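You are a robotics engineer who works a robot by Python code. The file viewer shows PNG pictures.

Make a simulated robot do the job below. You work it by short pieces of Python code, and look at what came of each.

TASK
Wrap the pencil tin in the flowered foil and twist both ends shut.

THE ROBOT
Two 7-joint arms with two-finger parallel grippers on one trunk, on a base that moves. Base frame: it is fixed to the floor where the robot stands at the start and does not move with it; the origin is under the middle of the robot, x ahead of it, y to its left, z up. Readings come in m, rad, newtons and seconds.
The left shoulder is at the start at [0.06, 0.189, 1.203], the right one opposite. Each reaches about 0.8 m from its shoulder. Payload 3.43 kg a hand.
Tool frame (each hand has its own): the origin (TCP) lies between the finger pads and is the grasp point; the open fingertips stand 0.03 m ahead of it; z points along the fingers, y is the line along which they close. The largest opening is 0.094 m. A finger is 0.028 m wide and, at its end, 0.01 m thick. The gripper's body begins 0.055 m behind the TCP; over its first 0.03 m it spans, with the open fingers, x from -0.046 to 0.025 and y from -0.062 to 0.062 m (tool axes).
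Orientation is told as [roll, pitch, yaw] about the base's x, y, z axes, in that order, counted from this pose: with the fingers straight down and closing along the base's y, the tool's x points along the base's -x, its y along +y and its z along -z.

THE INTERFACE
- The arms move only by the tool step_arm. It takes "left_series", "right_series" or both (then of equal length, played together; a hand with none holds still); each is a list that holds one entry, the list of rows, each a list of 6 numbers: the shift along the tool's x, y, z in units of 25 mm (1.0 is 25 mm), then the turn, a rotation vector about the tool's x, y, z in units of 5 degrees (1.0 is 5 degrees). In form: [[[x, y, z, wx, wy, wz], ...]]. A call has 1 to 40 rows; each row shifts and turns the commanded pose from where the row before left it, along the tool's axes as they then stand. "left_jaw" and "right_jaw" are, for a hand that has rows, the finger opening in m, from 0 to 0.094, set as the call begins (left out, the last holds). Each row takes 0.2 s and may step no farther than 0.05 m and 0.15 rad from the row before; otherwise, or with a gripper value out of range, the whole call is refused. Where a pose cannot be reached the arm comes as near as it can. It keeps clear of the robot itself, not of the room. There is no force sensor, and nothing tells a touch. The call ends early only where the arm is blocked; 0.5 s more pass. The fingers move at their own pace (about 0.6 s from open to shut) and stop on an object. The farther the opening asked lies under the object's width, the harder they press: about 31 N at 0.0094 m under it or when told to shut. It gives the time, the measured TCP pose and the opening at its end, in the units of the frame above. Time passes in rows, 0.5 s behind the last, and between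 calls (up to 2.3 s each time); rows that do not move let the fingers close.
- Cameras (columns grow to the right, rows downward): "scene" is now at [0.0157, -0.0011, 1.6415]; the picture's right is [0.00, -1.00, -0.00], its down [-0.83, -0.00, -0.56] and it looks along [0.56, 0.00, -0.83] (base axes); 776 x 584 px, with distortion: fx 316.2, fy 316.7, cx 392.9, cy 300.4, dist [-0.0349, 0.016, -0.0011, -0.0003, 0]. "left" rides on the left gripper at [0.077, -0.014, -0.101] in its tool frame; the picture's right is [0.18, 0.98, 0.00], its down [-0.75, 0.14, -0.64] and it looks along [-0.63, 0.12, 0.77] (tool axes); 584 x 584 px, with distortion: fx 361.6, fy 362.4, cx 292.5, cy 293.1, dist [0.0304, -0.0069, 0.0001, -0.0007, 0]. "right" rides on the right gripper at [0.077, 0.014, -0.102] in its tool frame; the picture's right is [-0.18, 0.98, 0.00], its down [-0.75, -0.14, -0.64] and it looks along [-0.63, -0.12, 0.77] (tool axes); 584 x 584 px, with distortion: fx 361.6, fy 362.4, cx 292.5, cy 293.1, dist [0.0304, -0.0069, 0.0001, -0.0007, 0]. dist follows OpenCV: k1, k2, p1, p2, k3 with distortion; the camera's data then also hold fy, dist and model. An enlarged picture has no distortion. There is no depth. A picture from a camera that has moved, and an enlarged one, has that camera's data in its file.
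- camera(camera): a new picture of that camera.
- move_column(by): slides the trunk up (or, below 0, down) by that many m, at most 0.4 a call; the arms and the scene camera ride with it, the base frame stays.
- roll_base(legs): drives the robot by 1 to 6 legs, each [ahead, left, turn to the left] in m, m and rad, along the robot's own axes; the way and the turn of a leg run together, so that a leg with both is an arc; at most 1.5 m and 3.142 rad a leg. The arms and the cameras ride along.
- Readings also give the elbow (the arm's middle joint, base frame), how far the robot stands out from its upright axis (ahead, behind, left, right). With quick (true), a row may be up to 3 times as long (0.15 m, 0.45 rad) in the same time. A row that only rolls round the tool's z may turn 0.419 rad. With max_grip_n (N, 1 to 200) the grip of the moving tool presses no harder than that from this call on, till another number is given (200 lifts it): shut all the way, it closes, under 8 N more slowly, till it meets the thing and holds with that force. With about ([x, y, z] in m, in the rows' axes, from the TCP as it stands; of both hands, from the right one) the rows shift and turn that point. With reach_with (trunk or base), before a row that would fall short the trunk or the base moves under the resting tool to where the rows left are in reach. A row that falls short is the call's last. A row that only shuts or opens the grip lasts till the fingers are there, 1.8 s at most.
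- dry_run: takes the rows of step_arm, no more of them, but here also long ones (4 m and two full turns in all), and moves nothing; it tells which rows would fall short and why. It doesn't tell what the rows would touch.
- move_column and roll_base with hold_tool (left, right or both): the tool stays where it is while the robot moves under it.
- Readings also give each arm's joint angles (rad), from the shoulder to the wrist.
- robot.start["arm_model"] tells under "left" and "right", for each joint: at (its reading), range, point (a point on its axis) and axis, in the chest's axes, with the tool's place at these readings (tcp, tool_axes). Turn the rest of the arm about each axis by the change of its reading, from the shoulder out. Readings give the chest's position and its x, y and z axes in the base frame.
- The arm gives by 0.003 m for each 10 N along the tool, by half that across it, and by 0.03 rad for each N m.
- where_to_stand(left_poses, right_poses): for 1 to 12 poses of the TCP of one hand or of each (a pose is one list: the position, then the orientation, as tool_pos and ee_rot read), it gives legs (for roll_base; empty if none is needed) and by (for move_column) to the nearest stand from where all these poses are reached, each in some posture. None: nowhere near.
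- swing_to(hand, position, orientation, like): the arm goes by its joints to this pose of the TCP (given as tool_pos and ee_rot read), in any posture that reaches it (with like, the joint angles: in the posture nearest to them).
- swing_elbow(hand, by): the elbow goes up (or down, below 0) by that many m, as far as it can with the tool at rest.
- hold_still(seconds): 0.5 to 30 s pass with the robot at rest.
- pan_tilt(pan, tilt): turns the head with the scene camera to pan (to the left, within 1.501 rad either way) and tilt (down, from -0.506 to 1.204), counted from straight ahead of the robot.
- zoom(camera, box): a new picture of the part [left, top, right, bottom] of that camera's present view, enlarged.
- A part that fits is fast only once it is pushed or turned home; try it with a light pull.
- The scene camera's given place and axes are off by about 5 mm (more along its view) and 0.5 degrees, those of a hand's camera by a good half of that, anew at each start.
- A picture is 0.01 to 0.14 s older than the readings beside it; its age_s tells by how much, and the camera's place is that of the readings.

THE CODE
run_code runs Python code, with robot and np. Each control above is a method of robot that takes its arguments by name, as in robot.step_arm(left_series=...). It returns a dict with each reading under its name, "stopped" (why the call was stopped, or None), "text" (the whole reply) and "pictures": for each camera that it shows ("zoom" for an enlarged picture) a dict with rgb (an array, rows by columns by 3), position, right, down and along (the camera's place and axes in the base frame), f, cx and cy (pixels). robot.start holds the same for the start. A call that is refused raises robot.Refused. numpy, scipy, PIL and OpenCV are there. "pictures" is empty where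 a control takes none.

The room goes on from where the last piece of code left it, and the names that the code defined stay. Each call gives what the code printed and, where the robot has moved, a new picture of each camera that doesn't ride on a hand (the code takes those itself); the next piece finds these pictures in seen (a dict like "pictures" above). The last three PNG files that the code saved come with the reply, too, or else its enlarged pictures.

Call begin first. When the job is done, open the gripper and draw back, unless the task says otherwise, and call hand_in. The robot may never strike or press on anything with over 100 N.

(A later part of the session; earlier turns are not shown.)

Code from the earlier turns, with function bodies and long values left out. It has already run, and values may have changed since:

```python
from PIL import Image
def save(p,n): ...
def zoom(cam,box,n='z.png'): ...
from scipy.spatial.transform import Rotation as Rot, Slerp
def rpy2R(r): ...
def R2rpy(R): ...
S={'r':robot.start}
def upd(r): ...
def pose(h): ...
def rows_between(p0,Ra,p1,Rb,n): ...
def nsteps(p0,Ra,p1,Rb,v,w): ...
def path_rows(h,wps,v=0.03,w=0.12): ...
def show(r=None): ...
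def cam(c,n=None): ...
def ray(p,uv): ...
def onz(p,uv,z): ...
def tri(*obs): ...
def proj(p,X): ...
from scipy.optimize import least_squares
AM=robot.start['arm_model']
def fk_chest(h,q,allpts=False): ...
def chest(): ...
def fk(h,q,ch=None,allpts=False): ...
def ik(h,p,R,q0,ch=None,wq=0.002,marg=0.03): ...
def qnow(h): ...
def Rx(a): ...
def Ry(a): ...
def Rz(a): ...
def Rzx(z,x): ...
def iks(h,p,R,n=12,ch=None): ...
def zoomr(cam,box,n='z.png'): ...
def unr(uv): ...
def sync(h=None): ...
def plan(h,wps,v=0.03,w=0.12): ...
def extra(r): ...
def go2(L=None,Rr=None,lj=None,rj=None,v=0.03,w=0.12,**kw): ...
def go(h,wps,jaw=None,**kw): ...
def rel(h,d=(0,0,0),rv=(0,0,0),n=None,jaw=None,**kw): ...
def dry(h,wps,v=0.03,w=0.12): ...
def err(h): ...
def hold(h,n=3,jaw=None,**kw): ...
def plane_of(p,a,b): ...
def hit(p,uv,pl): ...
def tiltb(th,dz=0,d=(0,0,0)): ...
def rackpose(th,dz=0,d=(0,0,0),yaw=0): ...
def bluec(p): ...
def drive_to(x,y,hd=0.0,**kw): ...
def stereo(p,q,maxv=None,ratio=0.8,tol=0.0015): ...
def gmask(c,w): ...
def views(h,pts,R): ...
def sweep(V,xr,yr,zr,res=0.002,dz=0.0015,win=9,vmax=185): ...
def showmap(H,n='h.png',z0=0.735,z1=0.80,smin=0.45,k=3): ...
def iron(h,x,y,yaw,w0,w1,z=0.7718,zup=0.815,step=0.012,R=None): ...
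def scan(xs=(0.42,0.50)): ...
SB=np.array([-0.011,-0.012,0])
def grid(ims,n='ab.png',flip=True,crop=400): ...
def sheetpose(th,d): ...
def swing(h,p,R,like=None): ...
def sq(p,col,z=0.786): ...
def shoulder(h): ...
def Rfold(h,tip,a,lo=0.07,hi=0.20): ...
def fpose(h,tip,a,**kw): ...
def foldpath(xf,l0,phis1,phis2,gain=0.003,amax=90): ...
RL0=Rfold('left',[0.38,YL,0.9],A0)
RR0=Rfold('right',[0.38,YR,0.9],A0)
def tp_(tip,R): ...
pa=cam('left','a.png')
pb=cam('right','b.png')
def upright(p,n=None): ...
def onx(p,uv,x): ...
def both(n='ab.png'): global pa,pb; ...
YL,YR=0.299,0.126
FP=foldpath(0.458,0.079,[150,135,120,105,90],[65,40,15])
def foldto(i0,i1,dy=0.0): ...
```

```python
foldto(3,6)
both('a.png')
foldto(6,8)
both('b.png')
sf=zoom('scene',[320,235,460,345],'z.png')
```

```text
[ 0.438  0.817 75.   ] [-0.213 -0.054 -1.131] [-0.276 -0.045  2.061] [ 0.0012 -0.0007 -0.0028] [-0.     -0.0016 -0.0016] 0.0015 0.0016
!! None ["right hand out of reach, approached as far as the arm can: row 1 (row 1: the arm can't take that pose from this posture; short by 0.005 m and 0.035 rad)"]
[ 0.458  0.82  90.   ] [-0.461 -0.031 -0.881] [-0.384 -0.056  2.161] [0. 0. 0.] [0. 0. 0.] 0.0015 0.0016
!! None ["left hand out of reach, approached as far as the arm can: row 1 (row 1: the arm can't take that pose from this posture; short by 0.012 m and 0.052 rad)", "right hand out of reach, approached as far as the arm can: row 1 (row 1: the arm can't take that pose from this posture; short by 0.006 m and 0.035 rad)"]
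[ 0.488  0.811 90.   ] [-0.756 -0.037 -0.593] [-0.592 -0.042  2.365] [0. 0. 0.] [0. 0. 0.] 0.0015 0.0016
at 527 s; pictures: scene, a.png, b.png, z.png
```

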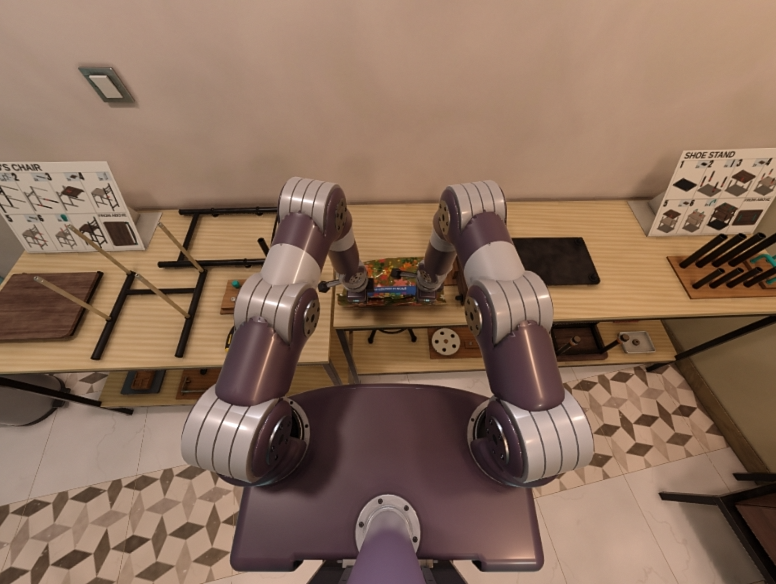

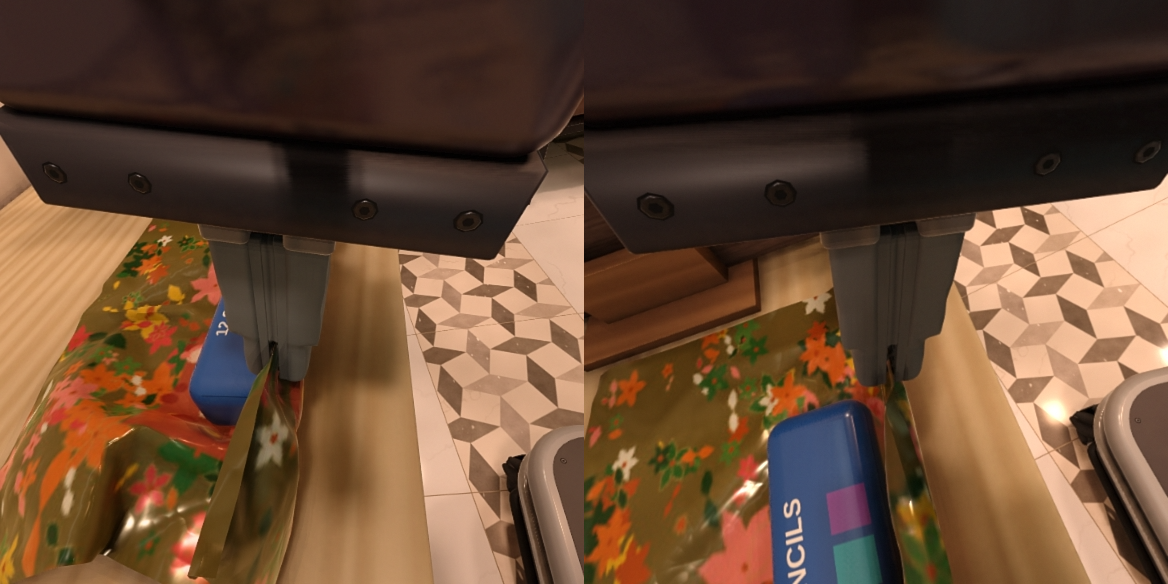

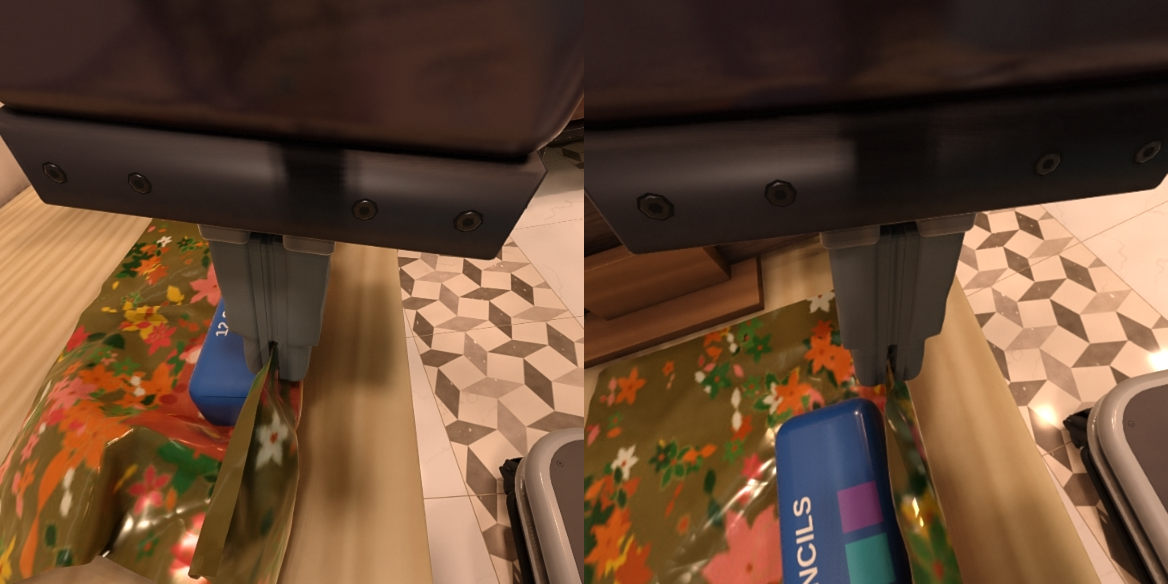

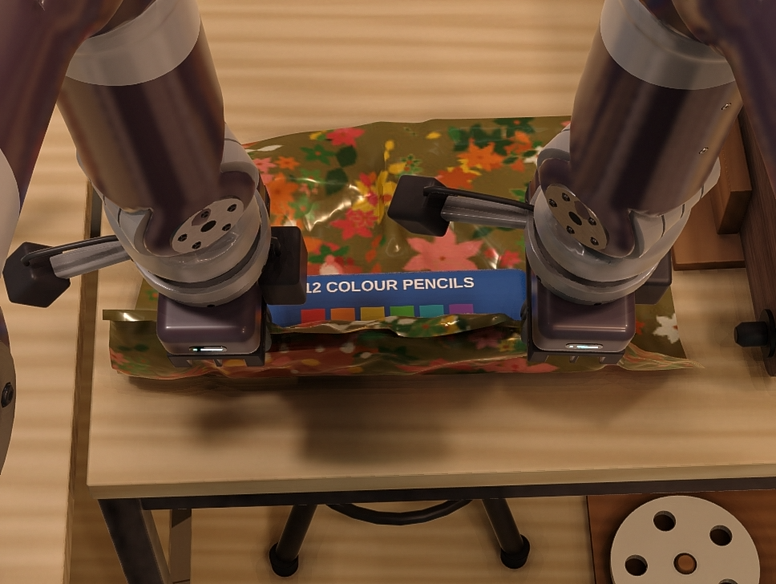

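```python
show()
for h in ['left','right']:
    p,R=pose(h);tip=p+0.03*R[:,2];print(h,'tip',tip,'z',R[:,2],'pitch',np.degrees(np.arctan2(-R[2,2],R[0,2])))
    q=qnow(h)
    for d6,d5 in [(0.15,0),(0.25,0.2),(0.3,0.5)]:
        q2=q.copy();q2[5]+=d6;q2[4]+=d5;q2[6]-=d5
        P2,R2=fk(h,q2);P1,R1=fk(h,q);Rn=R2@R1.T@R
        print(d6,d5,Rn[:,2],np.degrees(np.arctan2(-Rn[2,2],Rn[0,2])));dry(h,[tp_(tip+[0.004,0,0.001],Rn)+(3,)])
```

```text
t 527.3 stopped None
  left [0.4396, 0.3009, 0.8443] [0.199, -0.071, -1.586] w 0.0015 q [-0.229, 1.314, -0.175, 1.817, -0.756, -0.037, -0.593]
  right [0.4443, 0.1229, 0.8441] [0.217, 0.069, -1.556] w 0.0016 q [-0.208, 1.213, 0.035, 1.702, -0.592, -0.042, 2.365]
left tip [0.4455 0.2987 0.815 ] z [ 0.1966 -0.0725 -0.9778] pitch 78.63091478681204
0.15 0 [ 0.1144  0.052  -0.9921] 83.42087091720329
left 3 every row is in reach
0.25 0.2 [ 0.0258  0.1076 -0.9939] 88.51029506757891
left 3 left hand would fall short: row 1, 2, 3 (row 1: the arm can't take that pose from this posture; short by 0.004 m and 0.07 rad; another posture of the arm reaches the last pose; with reach_with the robot looks for a place from which the rows are in reach)
0.3 0.5 [-0.0555  0.0795 -0.9953] 93.19208671877297
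left 3 left hand would fall short: row 1, 2, 3 (row 1: the arm can't take that pose from this posture; short by 0.004 m and 0.087 rad; another posture of the arm reaches the last pose; with reach_with the robot looks for a place from which the rows are in reach)
right tip [0.4507 0.125  0.8149] z [ 0.2143  0.0705 -0.9742] pitch 77.595278032572
0.15 0 [ 0.1114 -0.0368 -0.9931] 83.60153245088159
right 3 every row is in reach
0.25 0.2 [ 0.015  -0.0764 -0.997 ] 89.13957121306622
right 3 right hand would fall short: row 1, 2, 3 (row 1: the arm can't take that pose from this posture; short by 0.004 m and 0.087 rad; another posture of the arm reaches the last pose; with reach_with the robot looks for a place from which the rows are in reach)
0.3 0.5 [-0.0594 -0.0355 -0.9976] 93.40758124083678
right 3 right hand would fall short: row 1, 2, 3 (row 1: the arm can't take that pose from this posture; short by 0.004 m and 0.087 rad; another posture of the arm reaches the last pose; with reach_with the robot looks for a place from which the rows are in reach)
at 527 s; pictures: scene
```

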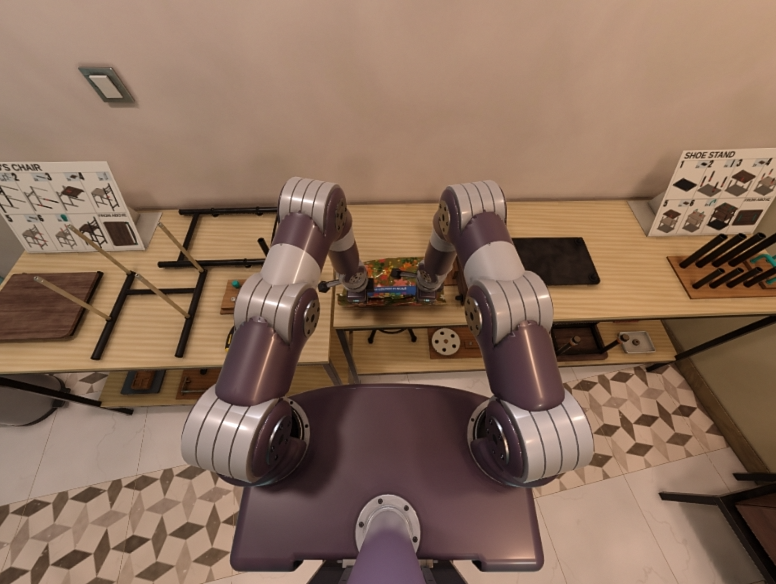

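```python
for h in ['left','right']:
    p0=pose(h)
    try:
        r=upd(robot.swing_elbow(hand=h,by=-0.04));print(extra(r),qnow(h),pose(h)[0]-p0[0],Rot.from_matrix(pose(h)[1]@p0[1].T).as_rotvec())
    except Exception as e: print(e)
sync()
```

```text
['left hand out of reach, approached as far as the arm can: row 1'] [-0.229  1.314 -0.175  1.817 -0.756 -0.037 -0.593] [ 0.0001  0.0001 -0.0002] [0. 0. 0.]
['right hand out of reach, approached as far as the arm can: row 1'] [-0.204  1.293 -0.124  1.78  -0.759 -0.04   2.531] [0. 0. 0.] [0. 0. 0.]
at 530 s; pictures: scene
```

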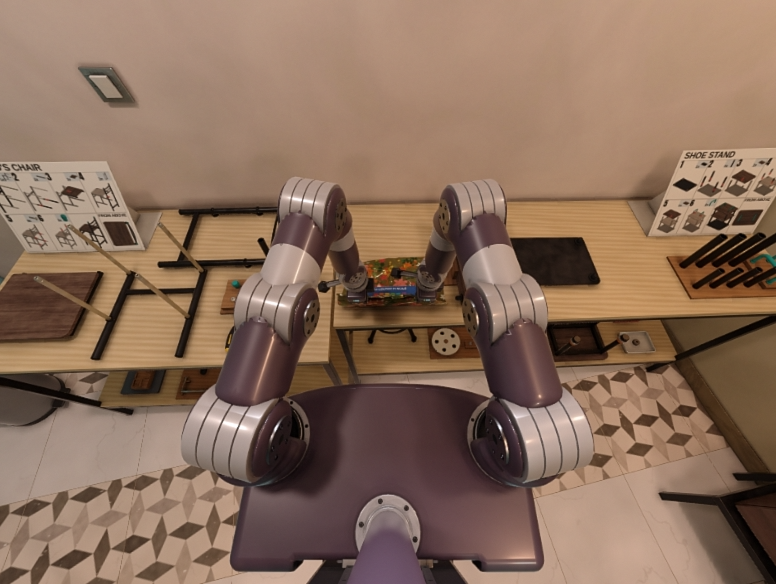

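```python
W={}
for h in ['left','right']:
    p,R=pose(h);tip=p+0.03*R[:,2];q=qnow(h);q2=q.copy();q2[5]+=0.15
    P2,R2=fk(h,q2);P1,R1=fk(h,q);Rn=R2@R1.T@R
    W[h]=[tp_(tip+[0.004,0,0.001],Rn)+(3,)];ok=dry(h,W[h])
r=go2(W['left'],W['right']);show()
Rv90=rpy2R([0,0,-np.pi/2+0.035])
for h,y in [('left',YL),('right',YR)]:
    dry(h,[tp_([0.458,y,0.819],Rv90)+(4,),tp_([0.49,y,0.805],Rv90)+(4,)])
```

```text
left 3 every row is in reach
right 3 right hand would fall short: row 3 (row 3: joint 7 at its end (1 is at the shoulder); short by 0.003 m and 0.052 rad; another posture of the arm reaches the last pose; with reach_with the robot looks for a place from which the rows are in reach)
!! None ['right hand out of reach, approached as far as the arm can: row 3 (row 3: joint 7 at its end (1 is at the shoulder); short by 0.003 m and 0.052 rad)']
t 531.1 stopped None
  left [0.4407, 0.3009, 0.8449] [0.191, -0.053, -1.576] w 0.0015 q [-0.237, 1.316, -0.18, 1.81, -0.768, -0.009, -0.567]
  right [0.4444, 0.1231, 0.8438] [0.201, 0.054, -1.565] w 0.0016 q [-0.215, 1.299, -0.133, 1.775, -0.768, -0.012, 2.555]
left 8 left hand would fall short: row 1, 2, 3, 4, 5, 6, 7, 8 (row 1: the arm can't take that pose from this posture; short by 0.005 m and 0.052 rad; another posture of the arm reaches the last pose; with reach_with the robot looks for a place from which the rows are in reach)
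right 8 right hand would fall short: row 1, 2, 3, 4, 5, 7 (row 1: the arm can't take that pose from this posture; short by 0.004 m and 0.052 rad; another posture of the arm reaches the last pose; with reach_with the robot looks for a place from which the rows are in reach)
at 531 s; pictures: scene
```

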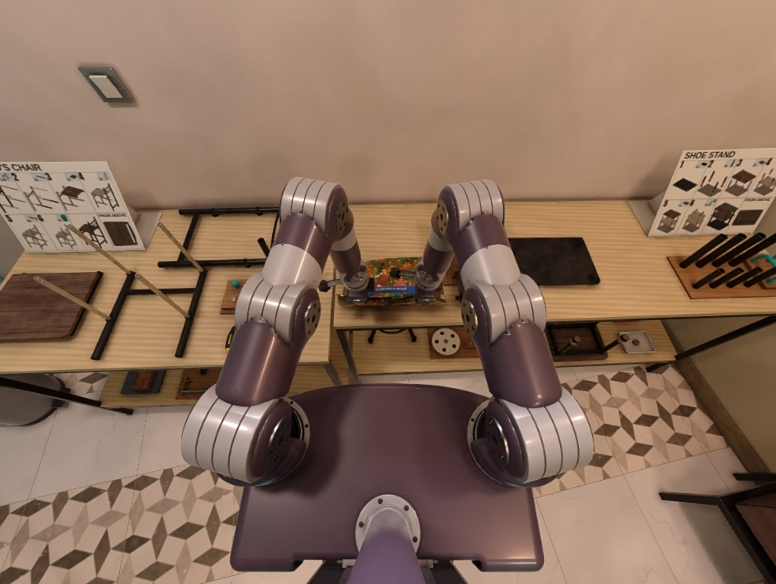

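```python
r=go2([(None,None,4)],[(None,None,4)],lj=0.03,rj=0.03);show()
r=upd(robot.move_column(by=0.10));sync();show()
sf=zoom('scene',[320,235,460,345],'z.png')
for h,y,q0 in [('left',0.33,[-0.2,0.9,0.6,1.05,0,0.55,-1.4]),('right',0.12,[-0.2,0.9,0.6,1.05,0,0.55,1.75])]:
    q,e,er=ik(h,np.array([0.45,y,0.97]),Rv90,q0);print(q,e)
    swing(h,[0.45,y,0.97],Rv90,q)
show()
both('a.png')
```

```text
t 532.8 stopped None
  left [0.438, 0.3018, 0.845] [0.19, -0.052, -1.579] w 0.0295 q [-0.236, 1.314, -0.178, 1.813, -0.768, -0.01, -0.569]
  right [0.4421, 0.123, 0.8452] [0.196, 0.055, -1.564] w 0.0296 q [-0.215, 1.297, -0.134, 1.782, -0.768, -0.014, 2.557]
t 534.6 stopped None
  left [0.4376, 0.3011, 0.9442] [0.19, -0.052, -1.579] w 0.0295 q [-0.237, 1.314, -0.178, 1.813, -0.775, -0.01, -0.562]
  right [0.4445, 0.1231, 0.9435] [0.196, 0.055, -1.564] w 0.0296 q [-0.215, 1.304, -0.15, 1.789, -0.78, -0.014, 2.566]
[-0.1704  0.9046  0.6493  1.0888 -0.0021  0.4975 -1.3647] 1.7189349261450108e-06
[] None
[-0.2077  0.916   0.6407  1.0764  0.001   0.5071  1.7435] 1.1778694475365604e-06
[] None
t 538.1 stopped None
  left [0.4489, 0.3308, 0.9689] [-0.003, 0.001, -1.539] w 0.0295 q [-0.169, 1.257, -0.225, 1.705, 0.002, 0.405, -1.372]
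  right [0.4492, 0.1202, 0.9687] [0.0, -0.004, -1.538] w 0.0296 q [-0.211, 0.974, 0.363, 1.342, -0.007, 0.459, 1.759]
at 538 s; pictures: scene, z.png, a.png
```

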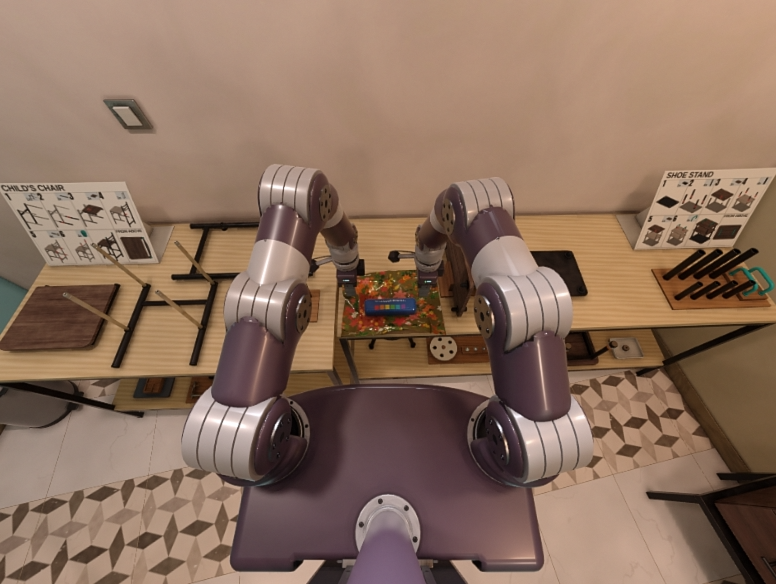

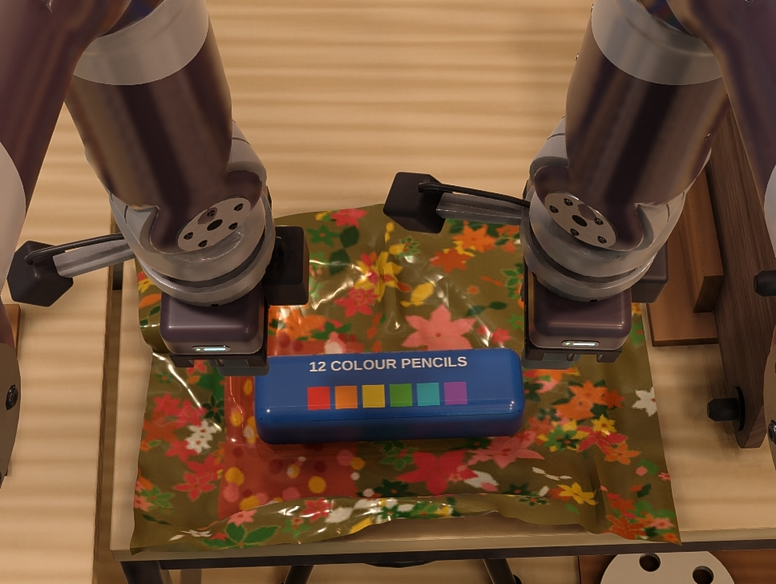

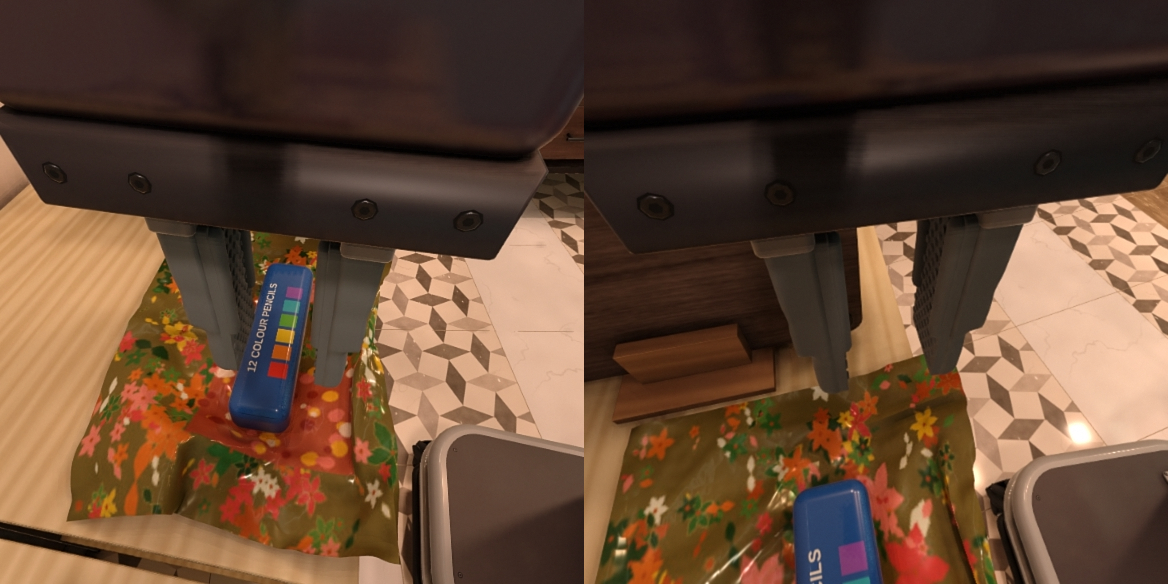

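```python
def fore_range(dx,dz):
    # planar: range of forearm pitch for wrist at (dx,dz) from shoulder
    out=[]
    m=AM['left'];P=np.array(m['point']);l1=np.linalg.norm(P[2]-P[1]);l2=np.linalg.norm(P[3]-P[2]);l3=np.linalg.norm(P[5]-P[3])
    return l1,l2,l3
print(fore_range(0,0))
c,C=chest();print(c)
def ikp(h,p,R,ch,j6):
    rg=np.array(AM[h]['range']);lo,hi=rg[:,0]+0.02,rg[:,1]-0.02;lo[5]=j6[0];hi[5]=j6[1];lo[4]=-1;hi[4]=1
    q0=np.clip([-0.2,0.5,1.0,1.2,0,0.3,-1.4],lo+1e-3,hi-1e-3)
    def f(q):
        P,RR=fk(h,q,ch); return np.r_[P-p,0.2*Rot.from_matrix(R.T@RR).as_rotvec(),0.001*(q-q0)]
    s=least_squares(f,q0,bounds=(lo,hi),max_nfev=80);return s.x,np.linalg.norm(f(s.x)[:6])
for bx in [-0.05,-0.09]:
  for cz in [1.2,1.12,1.05,0.98]:
    ch=(np.array([bx,0.215,cz]),np.eye(3));res=[]
    for a in [35,45,55,65]:
        A=np.radians(a);R=Rzx([np.cos(A),-0.28*np.cos(A),-np.sin(A)],[0,1,0]);q,e=ikp('left',np.array([0.40,0.30,0.775])-0.03*R[:,2],R,ch,(0.08,0.94));res.append((a,e<0.002))
    q,e=ikp('left',np.array([0.505,0.30,0.82]),Rv90,ch,(0.08,0.94))
    print(bx,cz,res,'end',e<0.002,q[5].round(2))
V=views('left',[[0.45,0.33,0.96],[0.40,0.33,0.96],[0.36,0.33,0.96]],Rv90)
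save(V[-1],'a.png')
```

```text
(np.float64(0.15883633085663998), np.float64(0.16250227690712524), np.float64(0.2727060322031766))
[-0.0457  0.2166  1.3116]
-0.05 1.2 [(35, np.False_), (45, np.False_), (55, np.False_), (65, np.False_)] end True 0.74
-0.05 1.12 [(35, np.False_), (45, np.False_), (55, np.False_), (65, np.False_)] end True 0.81
-0.05 1.05 [(35, np.False_), (45, np.False_), (55, np.False_), (65, np.True_)] end True 0.91
-0.05 0.98 [(35, np.False_), (45, np.False_), (55, np.False_), (65, np.True_)] end True 0.94
-0.09 1.2 [(35, np.False_), (45, np.False_), (55, np.False_), (65, np.False_)] end True 0.92
-0.09 1.12 [(35, np.False_), (45, np.False_), (55, np.False_), (65, np.True_)] end True 0.94
-0.09 1.05 [(35, np.False_), (45, np.False_), (55, np.False_), (65, np.True_)] end True 0.94
-0.09 0.98 [(35, np.False_), (45, np.False_), (55, np.False_), (65, np.True_)] end False 0.94
at 541 s; pictures: scene, tmp.png, a.png
```

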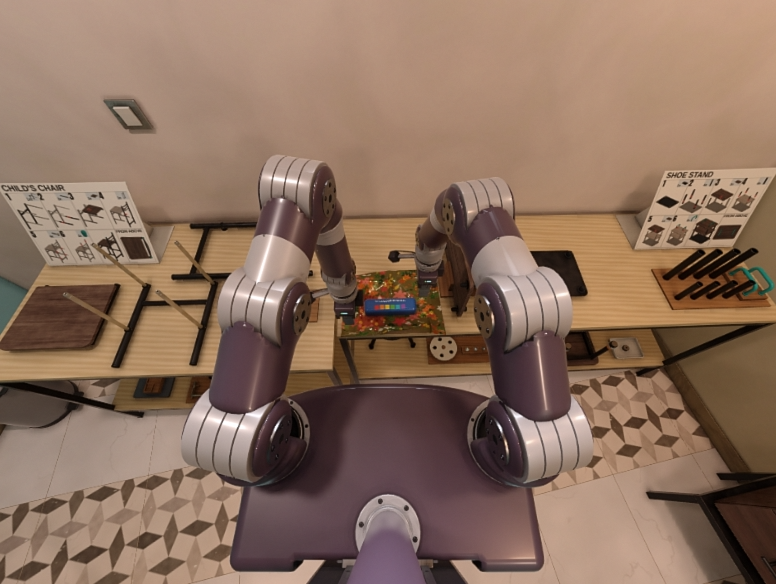

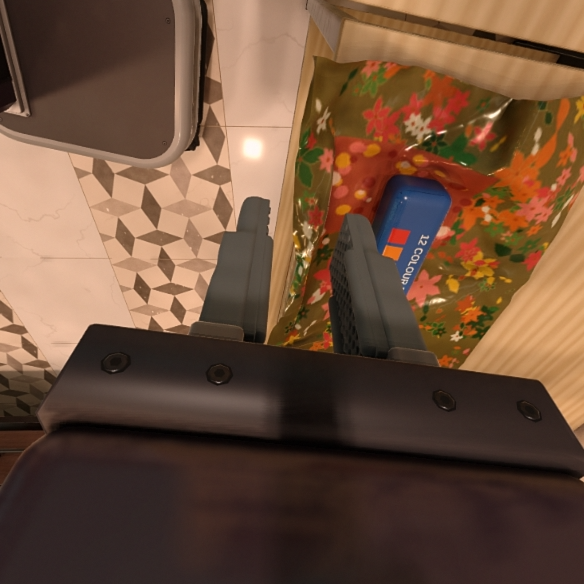

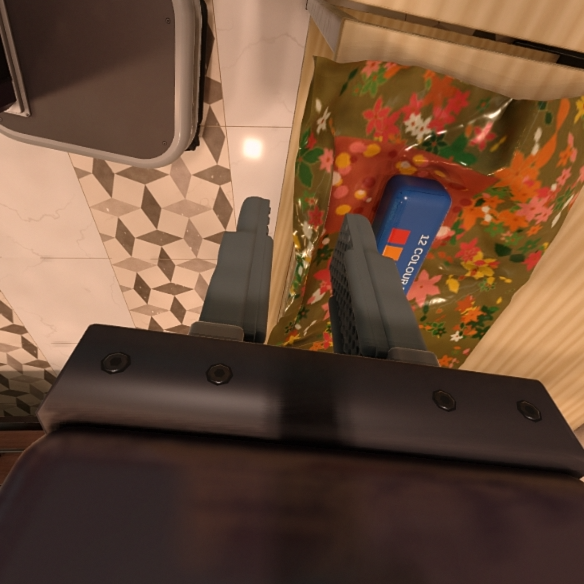

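```python
r=upd(robot.move_column(by=0.05));sync()
def Rfold(h,tip,a,s=-0.21):
    k=np.sqrt(1-s*s);return Rzx([np.cos(a)*k,s,-np.sin(a)*k],[0,1,0])
YL,YR=0.305,0.125
FP=foldpath(0.4595,0.08,[176,165,150,135,120,105,90],[65,40,15],amax=100)
x,z,a=FP[0]
for h,y,q0 in [('left',YL,[-0.3,1.0,1.55,0.8,0.1,-1.35,-1.45]),('right',YR,[-0.6,1.0,1.55,0.8,0.8,-1.35,1.6])]:
    p,R=fpose(h,[x-0.02,y,z+0.19],a);q,e,er=ik(h,p,R,q0);print(q,e)
    swing(h,p,R,q)
show()
for x,z,a in FP:
    r=go2([fpose('left',[x,YL,z+0.15],a)],[fpose('right',[x,YR,z+0.15],a)],w=0.07)
    print(np.round([x,z,np.degrees(a)],3),qnow('left'),qnow('right'),S['r']['chest position'][2])
    if r['bad']:break
```

```text
[-0.3533  0.9277  1.6184  0.865   0.1106 -1.4139 -1.442 ] 4.0196618842401025e-06
[] None
[-0.8056  0.8194  1.5337  0.9218  0.9924 -1.2157  1.5964] 9.946330219760103e-06
[] None
t 547.4 stopped None
  left [0.3334, 0.3121, 0.9479] [1.142, -0.089, -1.762] w 0.0295 q [-0.346, 0.857, 1.52, 1.1, 0.103, -1.478, -1.436]
  right [0.3338, 0.1325, 0.9487] [1.14, -0.092, -1.763] w 0.0296 q [-0.815, 0.857, 1.461, 0.99, 0.991, -1.23, 1.625]
[ 0.38   0.747 25.   ] [-0.305  1.08   1.422  0.915  0.066 -1.422 -1.454] [-0.747  1.079  1.367  0.822  0.939 -1.22   1.585] 1.3352
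[ 0.382  0.762 25.   ] [-0.302  0.998  1.442  0.972  0.065 -1.417 -1.456] [-0.735  1.     1.393  0.873  0.925 -1.223  1.583] 1.3355
[ 0.39   0.781 30.   ] [-0.279  0.822  1.443  1.115  0.031 -1.3   -1.442] [-0.686  0.822  1.412  1.002  0.887 -1.121  1.534] 1.3355
[ 0.403  0.798 45.   ] [-0.216  0.592  1.326  1.325 -0.072 -0.913 -1.372] [-0.571  0.602  1.319  1.196  0.881 -0.799  1.339] 1.3355
[ 0.42  0.81 60.  ] [-0.173  0.531  1.126  1.389 -0.278 -0.468 -1.175] [-0.464  0.602  1.037  1.335  1.114 -0.473  0.942] 1.3362
[ 0.439  0.818 75.   ] [-0.136  0.869  0.419  1.66  -1.089 -0.201 -0.36 ] [-0.379  0.935  0.323  1.625  1.854 -0.304  0.087] 1.3362
[ 0.46   0.821 90.   ] [-0.113  1.272 -0.234  1.674 -2.646 -0.45   1.229] [-0.314  1.216 -0.068  1.496  2.777 -0.59  -0.937] 1.3355
!! None ['right hand out of reach, approached as far as the arm can: row 2 (row 2: joint 5 at its end (1 is at the shoulder); short by 0.007 m and 0.052 rad)']
[  0.476   0.821 100.   ] [-0.106  1.365 -0.269  1.477 -2.791 -0.691  1.398] [-0.304  1.274 -0.099  1.396  2.857 -0.709 -1.042] 1.3355
at 557 s; pictures: scene
```

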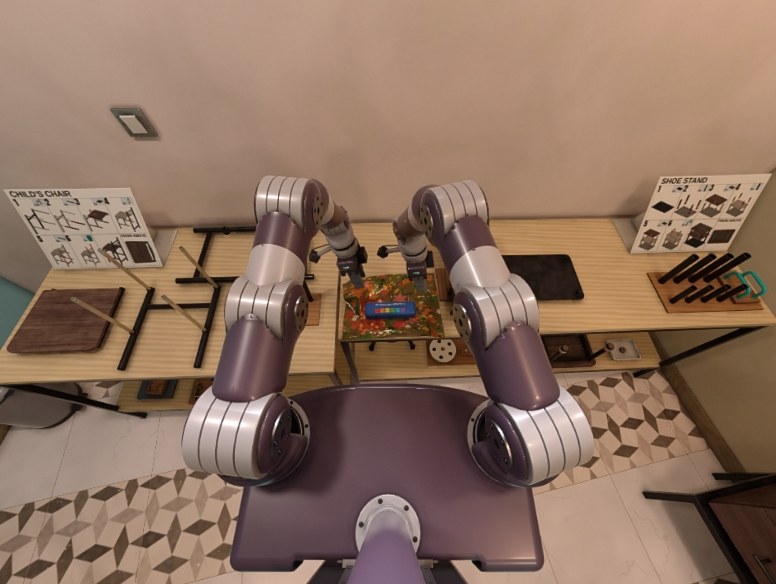

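```python
def Rfold(h,tip,a,s=-0.245):
    k=np.sqrt(1-s*s);return Rzx([np.cos(a)*k,s,-np.sin(a)*k],[0,1,0])
A90=np.pi/2
go2([fpose('left',[0.46,0.40,0.98],np.radians(85))],[fpose('right',[0.44,0.07,1.02],np.radians(85))],lj=0.094,rj=0.094);show()
sf=zoom('scene',[320,250,460,355],'z.png')
both('a.png')
a=onz(sf,(319,0),0.786)
```

```text
t 559.0 stopped None
  left [0.4568, 0.4077, 1.0073] [0.088, -0.242, -1.583] w 0.0939 q [0.12, 1.199, -0.18, 1.763, -2.428, -0.389, 0.78]
  right [0.4377, 0.0763, 1.0498] [0.087, -0.246, -1.591] w 0.0937 q [-0.239, 0.974, 0.007, 1.765, 2.51, -0.449, -0.744]
at 559 s; pictures: scene, z.png, a.png
```

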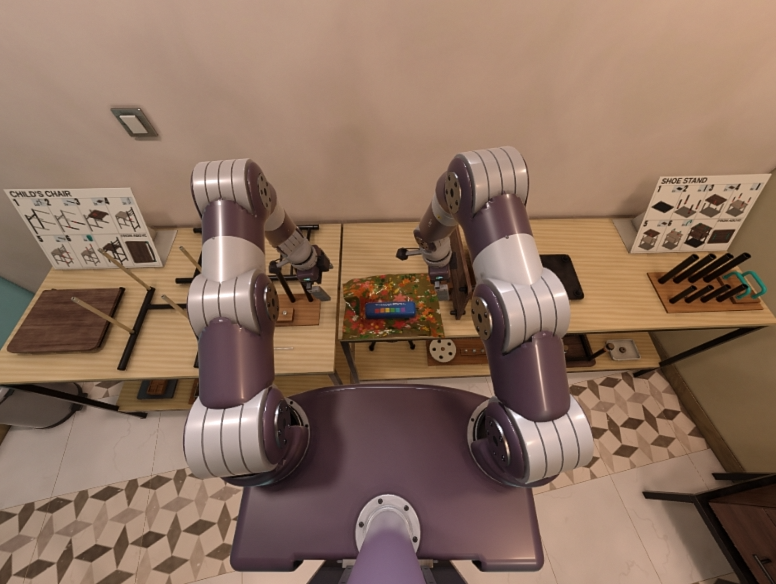

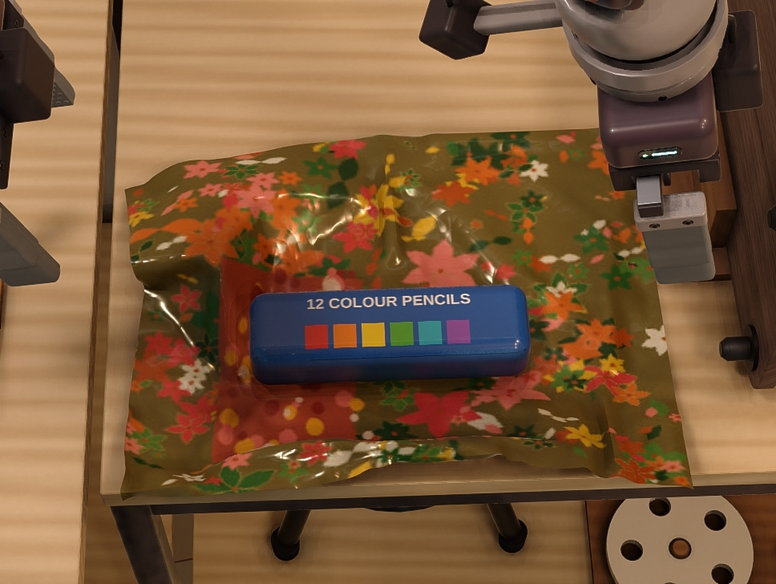

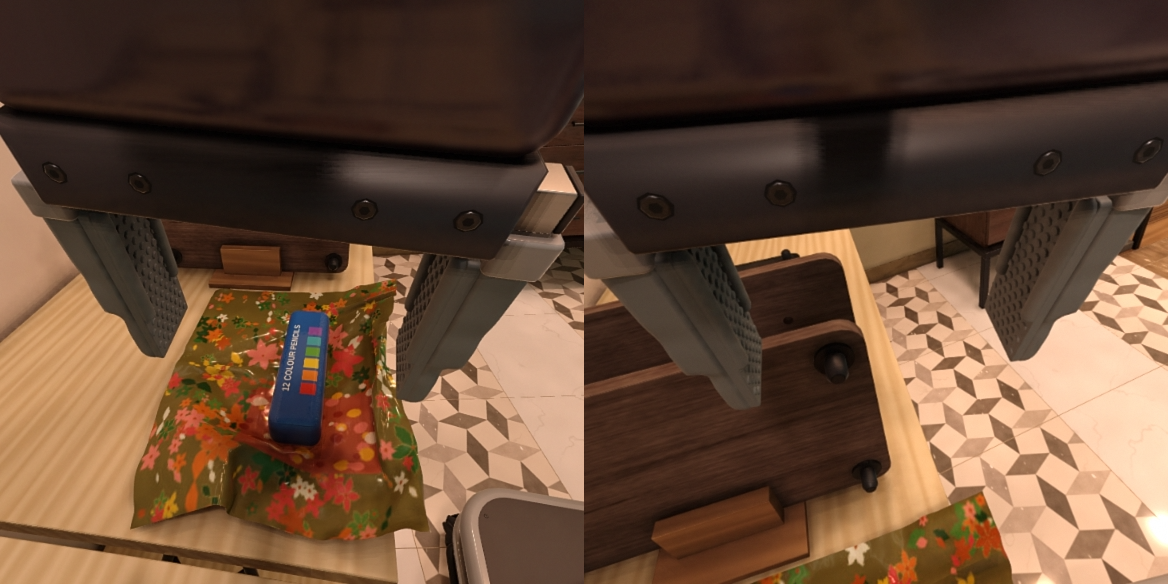

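```python
A0=np.radians(30)
for a,x,z in [(75,0.43,0.98),(60,0.40,0.96),(45,0.37,0.94),(30,0.33,0.92)]:
    r=go2([fpose('left',[x,YL+0.012,z],np.radians(a))],[fpose('right',[x,YR+0.012,z],np.radians(a))],lj=0.045,rj=0.045,w=0.07)
    if r['bad']:break
show()
if not r['bad']:
    r=upd(robot.move_column(by=-0.15));sync();show()
    both('a.png')
    sf=zoom('scene',[320,235,460,345],'z.png')
```

```text
t 566.3 stopped None
  left [0.3035, 0.3215, 0.9323] [1.065, -0.127, -1.782] w 0.046 q [-0.26, 1.18, 1.04, 1.543, -0.019, -1.691, -1.44]
  right [0.3052, 0.142, 0.9336] [1.061, -0.123, -1.787] w 0.0457 q [-0.941, 0.991, 1.183, 1.236, 1.105, -1.173, 1.707]
t 568.5 stopped None
  left [0.3027, 0.3237, 0.7847] [1.065, -0.127, -1.78] w 0.046 q [-0.265, 1.208, 1.019, 1.536, -0.014, -1.693, -1.436]
  right [0.3056, 0.1429, 0.7841] [1.059, -0.122, -1.787] w 0.0457 q [-0.941, 1.016, 1.171, 1.225, 1.103, -1.173, 1.709]
at 568 s; pictures: scene, a.png, z.png
```

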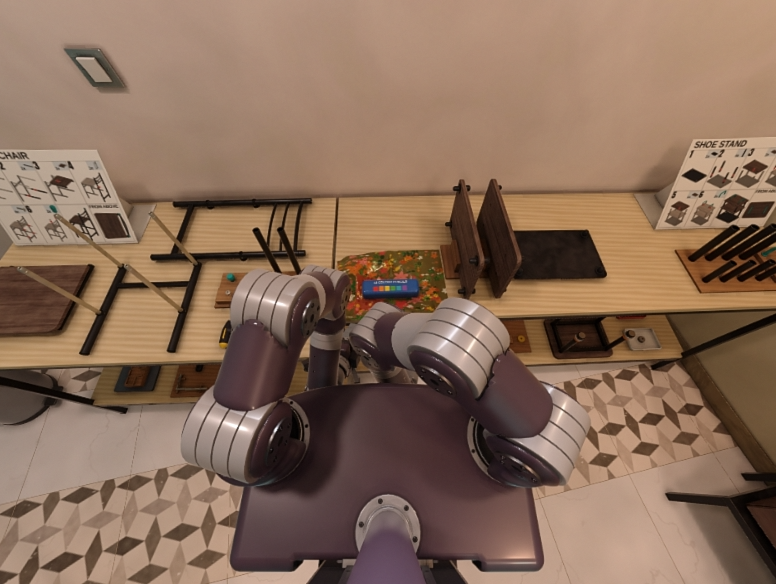

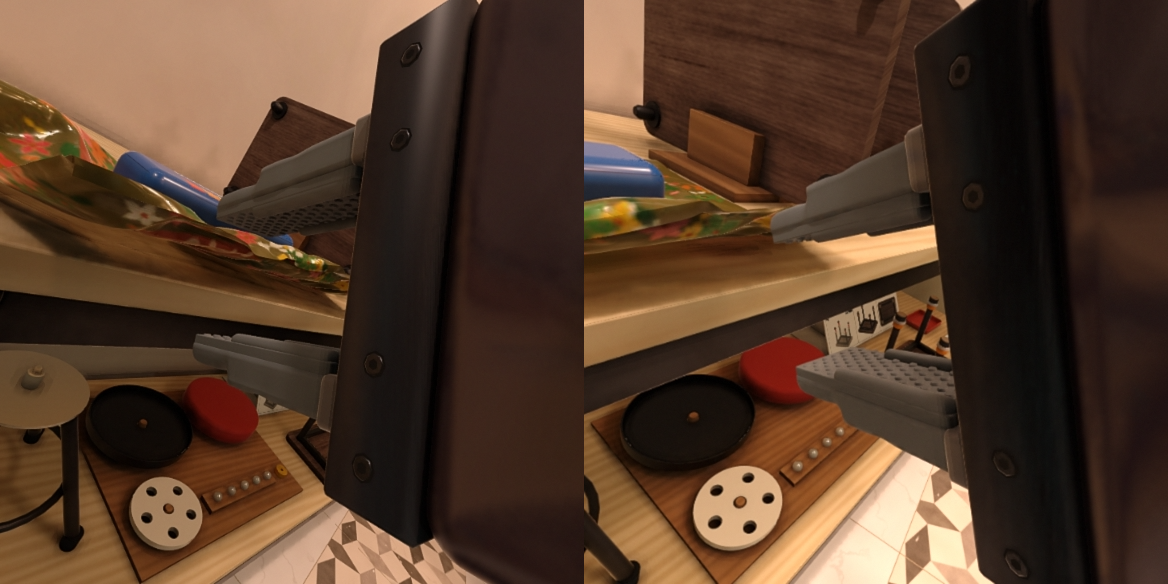

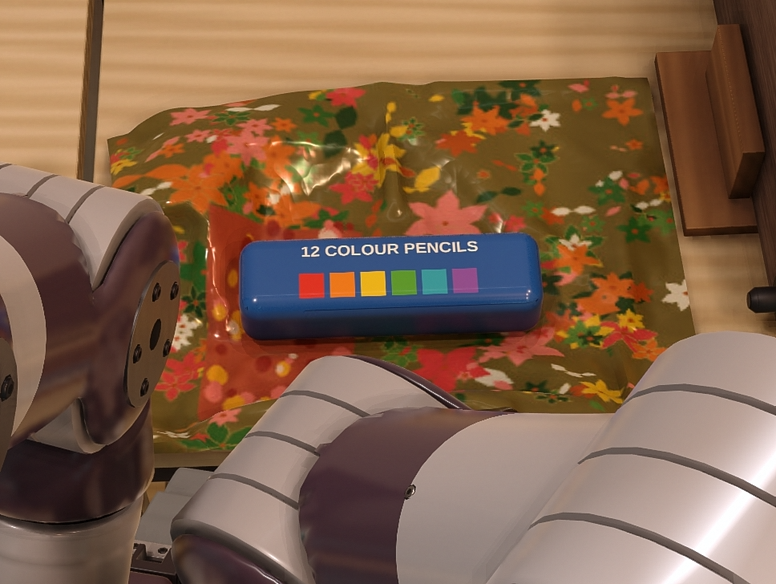

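```python
def ur(xy): return (583-xy[1],xy[0])
for xy in [(75,157),(150,205),(215,243),(270,265)]: print('L',onx(pa,ur(xy),0.365),onx(pa,ur(xy),0.375))
for xy in [(5,243),(60,240),(120,235),(180,230)]: print('R',onx(pb,ur(xy),0.365),onx(pb,ur(xy),0.375))
a=onz(sf,(312,286),0.786)+SB;b=onz(sf,(466,280),0.786)+SB
ty=np.arctan2(*(b-a)[[1,0]]);tc=(a+b)/2+Rz(ty)@np.array([0,0.0135,0]);print(tc,ty)
print(onz(sf,(190,455),0.765)+SB)
```

```text
L [0.365  0.3749 0.7866] [0.375  0.3715 0.7849]
L [0.365  0.3446 0.7814] [0.375  0.339  0.7793]
L [0.365  0.3064 0.7764] [0.375  0.2981 0.774 ]
L [0.365  0.2629 0.7761] [0.375  0.2514 0.7736]
R [0.365  0.2029 0.7818] [0.375  0.1996 0.7772]
R [0.365  0.1881 0.7817] [0.375  0.1835 0.7772]
R [0.365  0.1675 0.7823] [0.375  0.1613 0.7778]
R [0.365  0.1403 0.7831] [0.375  0.1318 0.7787]
[0.484  0.2139 0.786 ] -1.5230067954022015
[0.3683 0.326  0.765 ]
at 568 s; pictures: none, as the robot has not moved
```

```python
YL,YR=0.30,0.125
go2([fpose('left',[0.345,YL+0.012,0.795],A0),fpose('left',[0.392,YL,0.769],A0)],[fpose('right',[0.345,YR+0.012,0.797],A0),fpose('right',[0.397,YR,0.771],A0)],lj=0.034,rj=0.034,v=0.012);print(err('left'),err('right'))
both('a.png')
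```

```text
(array([ 0.0011, -0.001 , -0.0003]), array([ 0.0079, -0.0002, -0.0039])) (array([0.0006, 0.0005, 0.0001]), array([-0.0028,  0.0021, -0.0009]))
at 571 s; pictures: scene, a.png
```

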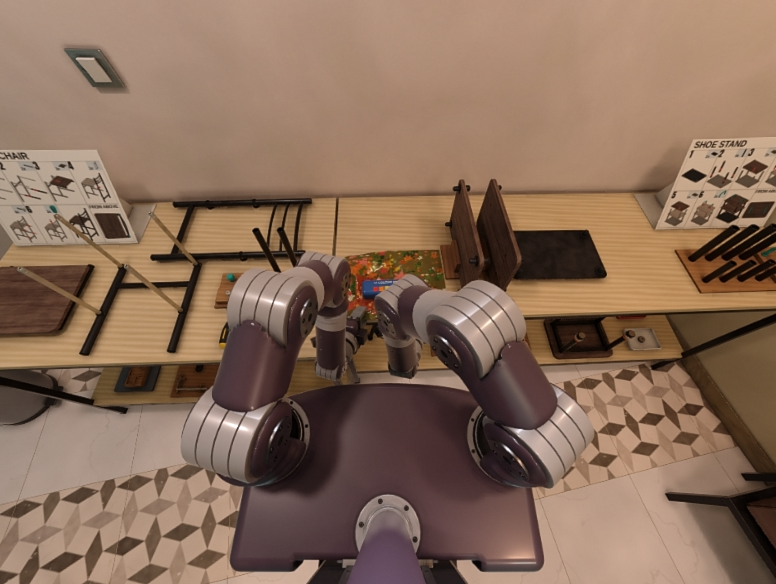

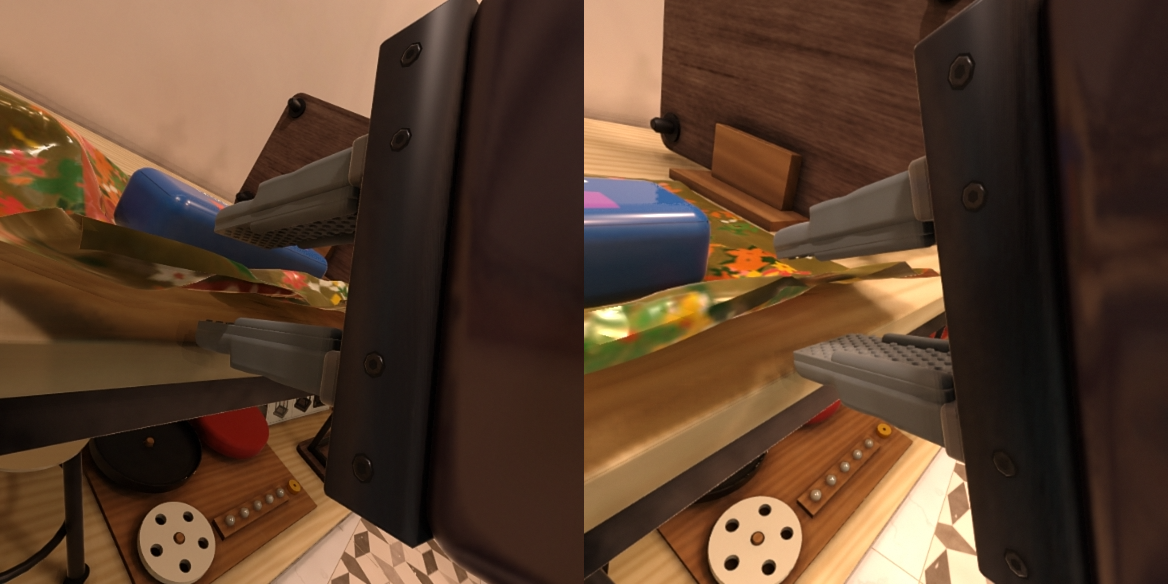

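```python
go2([(None,None,8)],[(None,None,8)],lj=0.0,rj=0.0,max_grip_n=10);print(S['r']['left_gripper_width'],S['r']['right_gripper_width'])
FP=foldpath(0.457,0.074,[145,135,120,105,90],[65,40,18],amax=90)
def foldto(i0,i1,dy=0.0,dxr=0.006):
    for x,z,a in FP[i0:i1]:
        L=[fpose('left',[x-0.002,YL+dy,z],a)+(4,)];Rr=[fpose('right',[x-0.002+dxr,YR-dy,z],a)+(4,)]
        r=go2(L,Rr)
        print(np.round([x,z,np.degrees(a)],3),qnow('left')[4:],qnow('right')[4:],err('left')[0],err('right')[0],S['r']['left_gripper_width'],S['r']['right_gripper_width'])
        if r['bad']:return False
    return True
ok=foldto(0,5,0.001)
both('a.png')
if ok: ok=foldto(5,8,0.001)
both('b.png')
sf=zoom('scene',[320,235,460,345],'z.png')
```

```text
0.0056 0.0015
[ 0.396  0.783 35.   ] [-0.059 -1.375 -1.433] [ 0.888 -1.065  1.525] [ 0.0009  0.0001 -0.0011] [-0.0016 -0.001   0.0018] 0.0052 0.0015
[ 0.405  0.793 45.   ] [-0.113 -1.096 -1.381] [ 0.899 -0.848  1.381] [ 0.0021 -0.0002 -0.0015] [-0.001  -0.0001  0.0021] 0.0052 0.0015
[ 0.42   0.805 60.   ] [-0.284 -0.634 -1.203] [ 1.105 -0.522  0.986] [0.0008 0.     0.0001] [-0.0016  0.0002  0.0003] 0.0052 0.0015
[ 0.438  0.812 75.   ] [-0.972 -0.25  -0.485] [ 1.868 -0.344  0.089] [ 0.0015 -0.0009 -0.0009] [-0.0006 -0.      0.0003] 0.0052 0.0015
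[ 0.457  0.815 90.   ] [-2.541 -0.445  1.124] [ 2.728 -0.62  -0.887] [ 0.0024 -0.0017 -0.0001] [-0.0003  0.0002  0.0009] 0.0056 0.0015
[ 0.471  0.816 90.   ] [-2.595 -0.487  1.178] [ 2.754 -0.668 -0.929] [ 0.0029  0.     -0.0017] [0.0003 0.0012 0.0004] 0.0056 0.0015
[ 0.483  0.808 90.   ] [-2.63  -0.52   1.215] [ 2.772 -0.705 -0.956] [ 0.0013 -0.001  -0.003 ] [0.0004 0.     0.0004] 0.0056 0.0015
[ 0.49   0.797 90.   ] [-2.648 -0.541  1.234] [ 2.779 -0.723 -0.97 ] [ 0.0023 -0.0002 -0.0013] [-0.0005 -0.0001  0.0001] 0.0056 0.0015
at 585 s; pictures: scene, a.png, b.png, z.png
```

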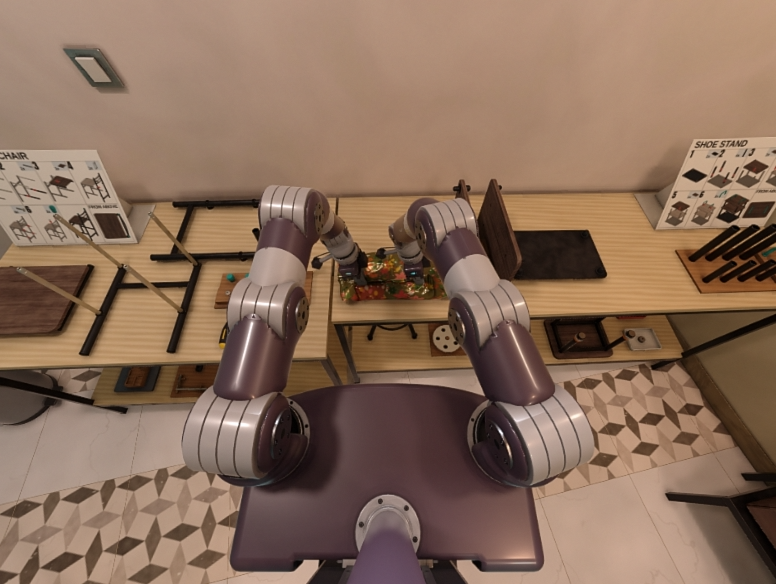

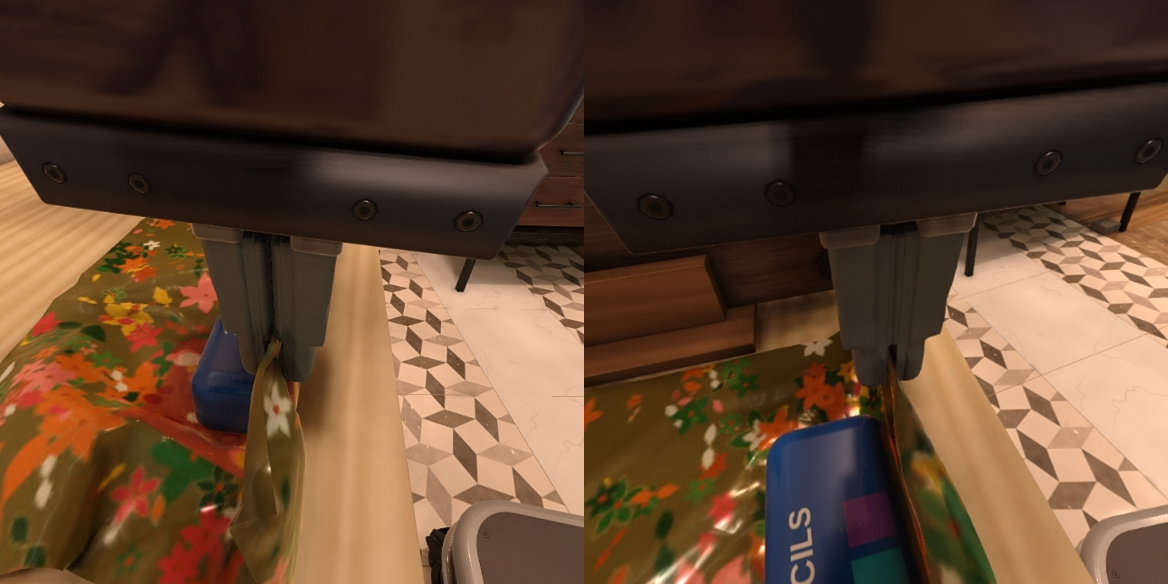

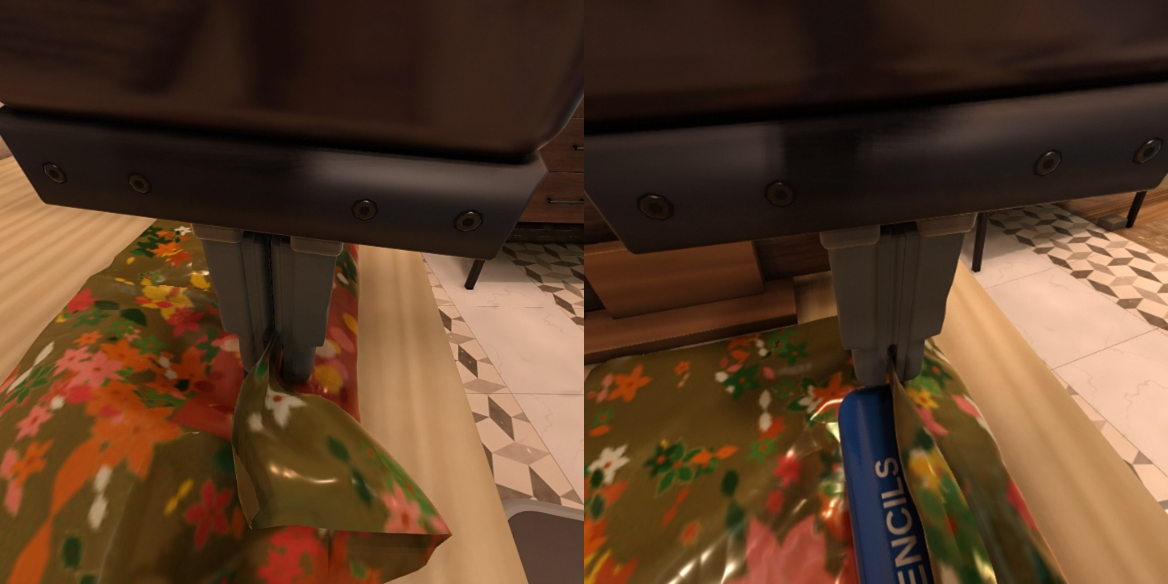

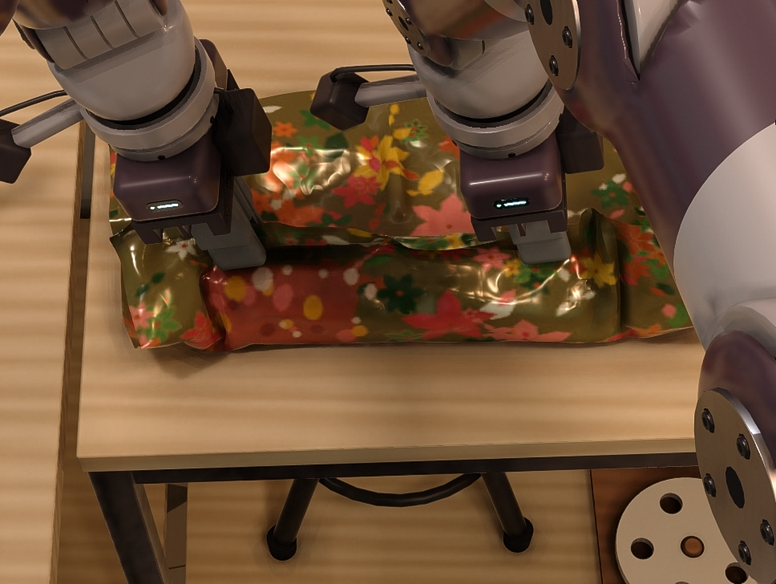

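```python
go2([fpose('left',[0.495,YL+0.001,0.7925],A90)+(3,)],[fpose('right',[0.501,YR-0.001,0.7925],A90)+(3,)]);print(err('left'),err('right'))
hold('right',4,0.025)
go('right',[fpose('right',[0.505,YR,0.85],A90)+(5,),fpose('right',[0.48,0.085,0.86],A90)+(3,)])
both('b.png')
sf=zoom('scene',[335,240,465,338],'z.png')
```

```text
(array([ 0.0024,  0.0002, -0.001 ]), array([-0.0005,  0.0029, -0.0049])) (array([-0.0013,  0.001 ,  0.0012]), array([-0.0045, -0.001 , -0.001 ]))
at 590 s; pictures: scene, b.png, z.png
```

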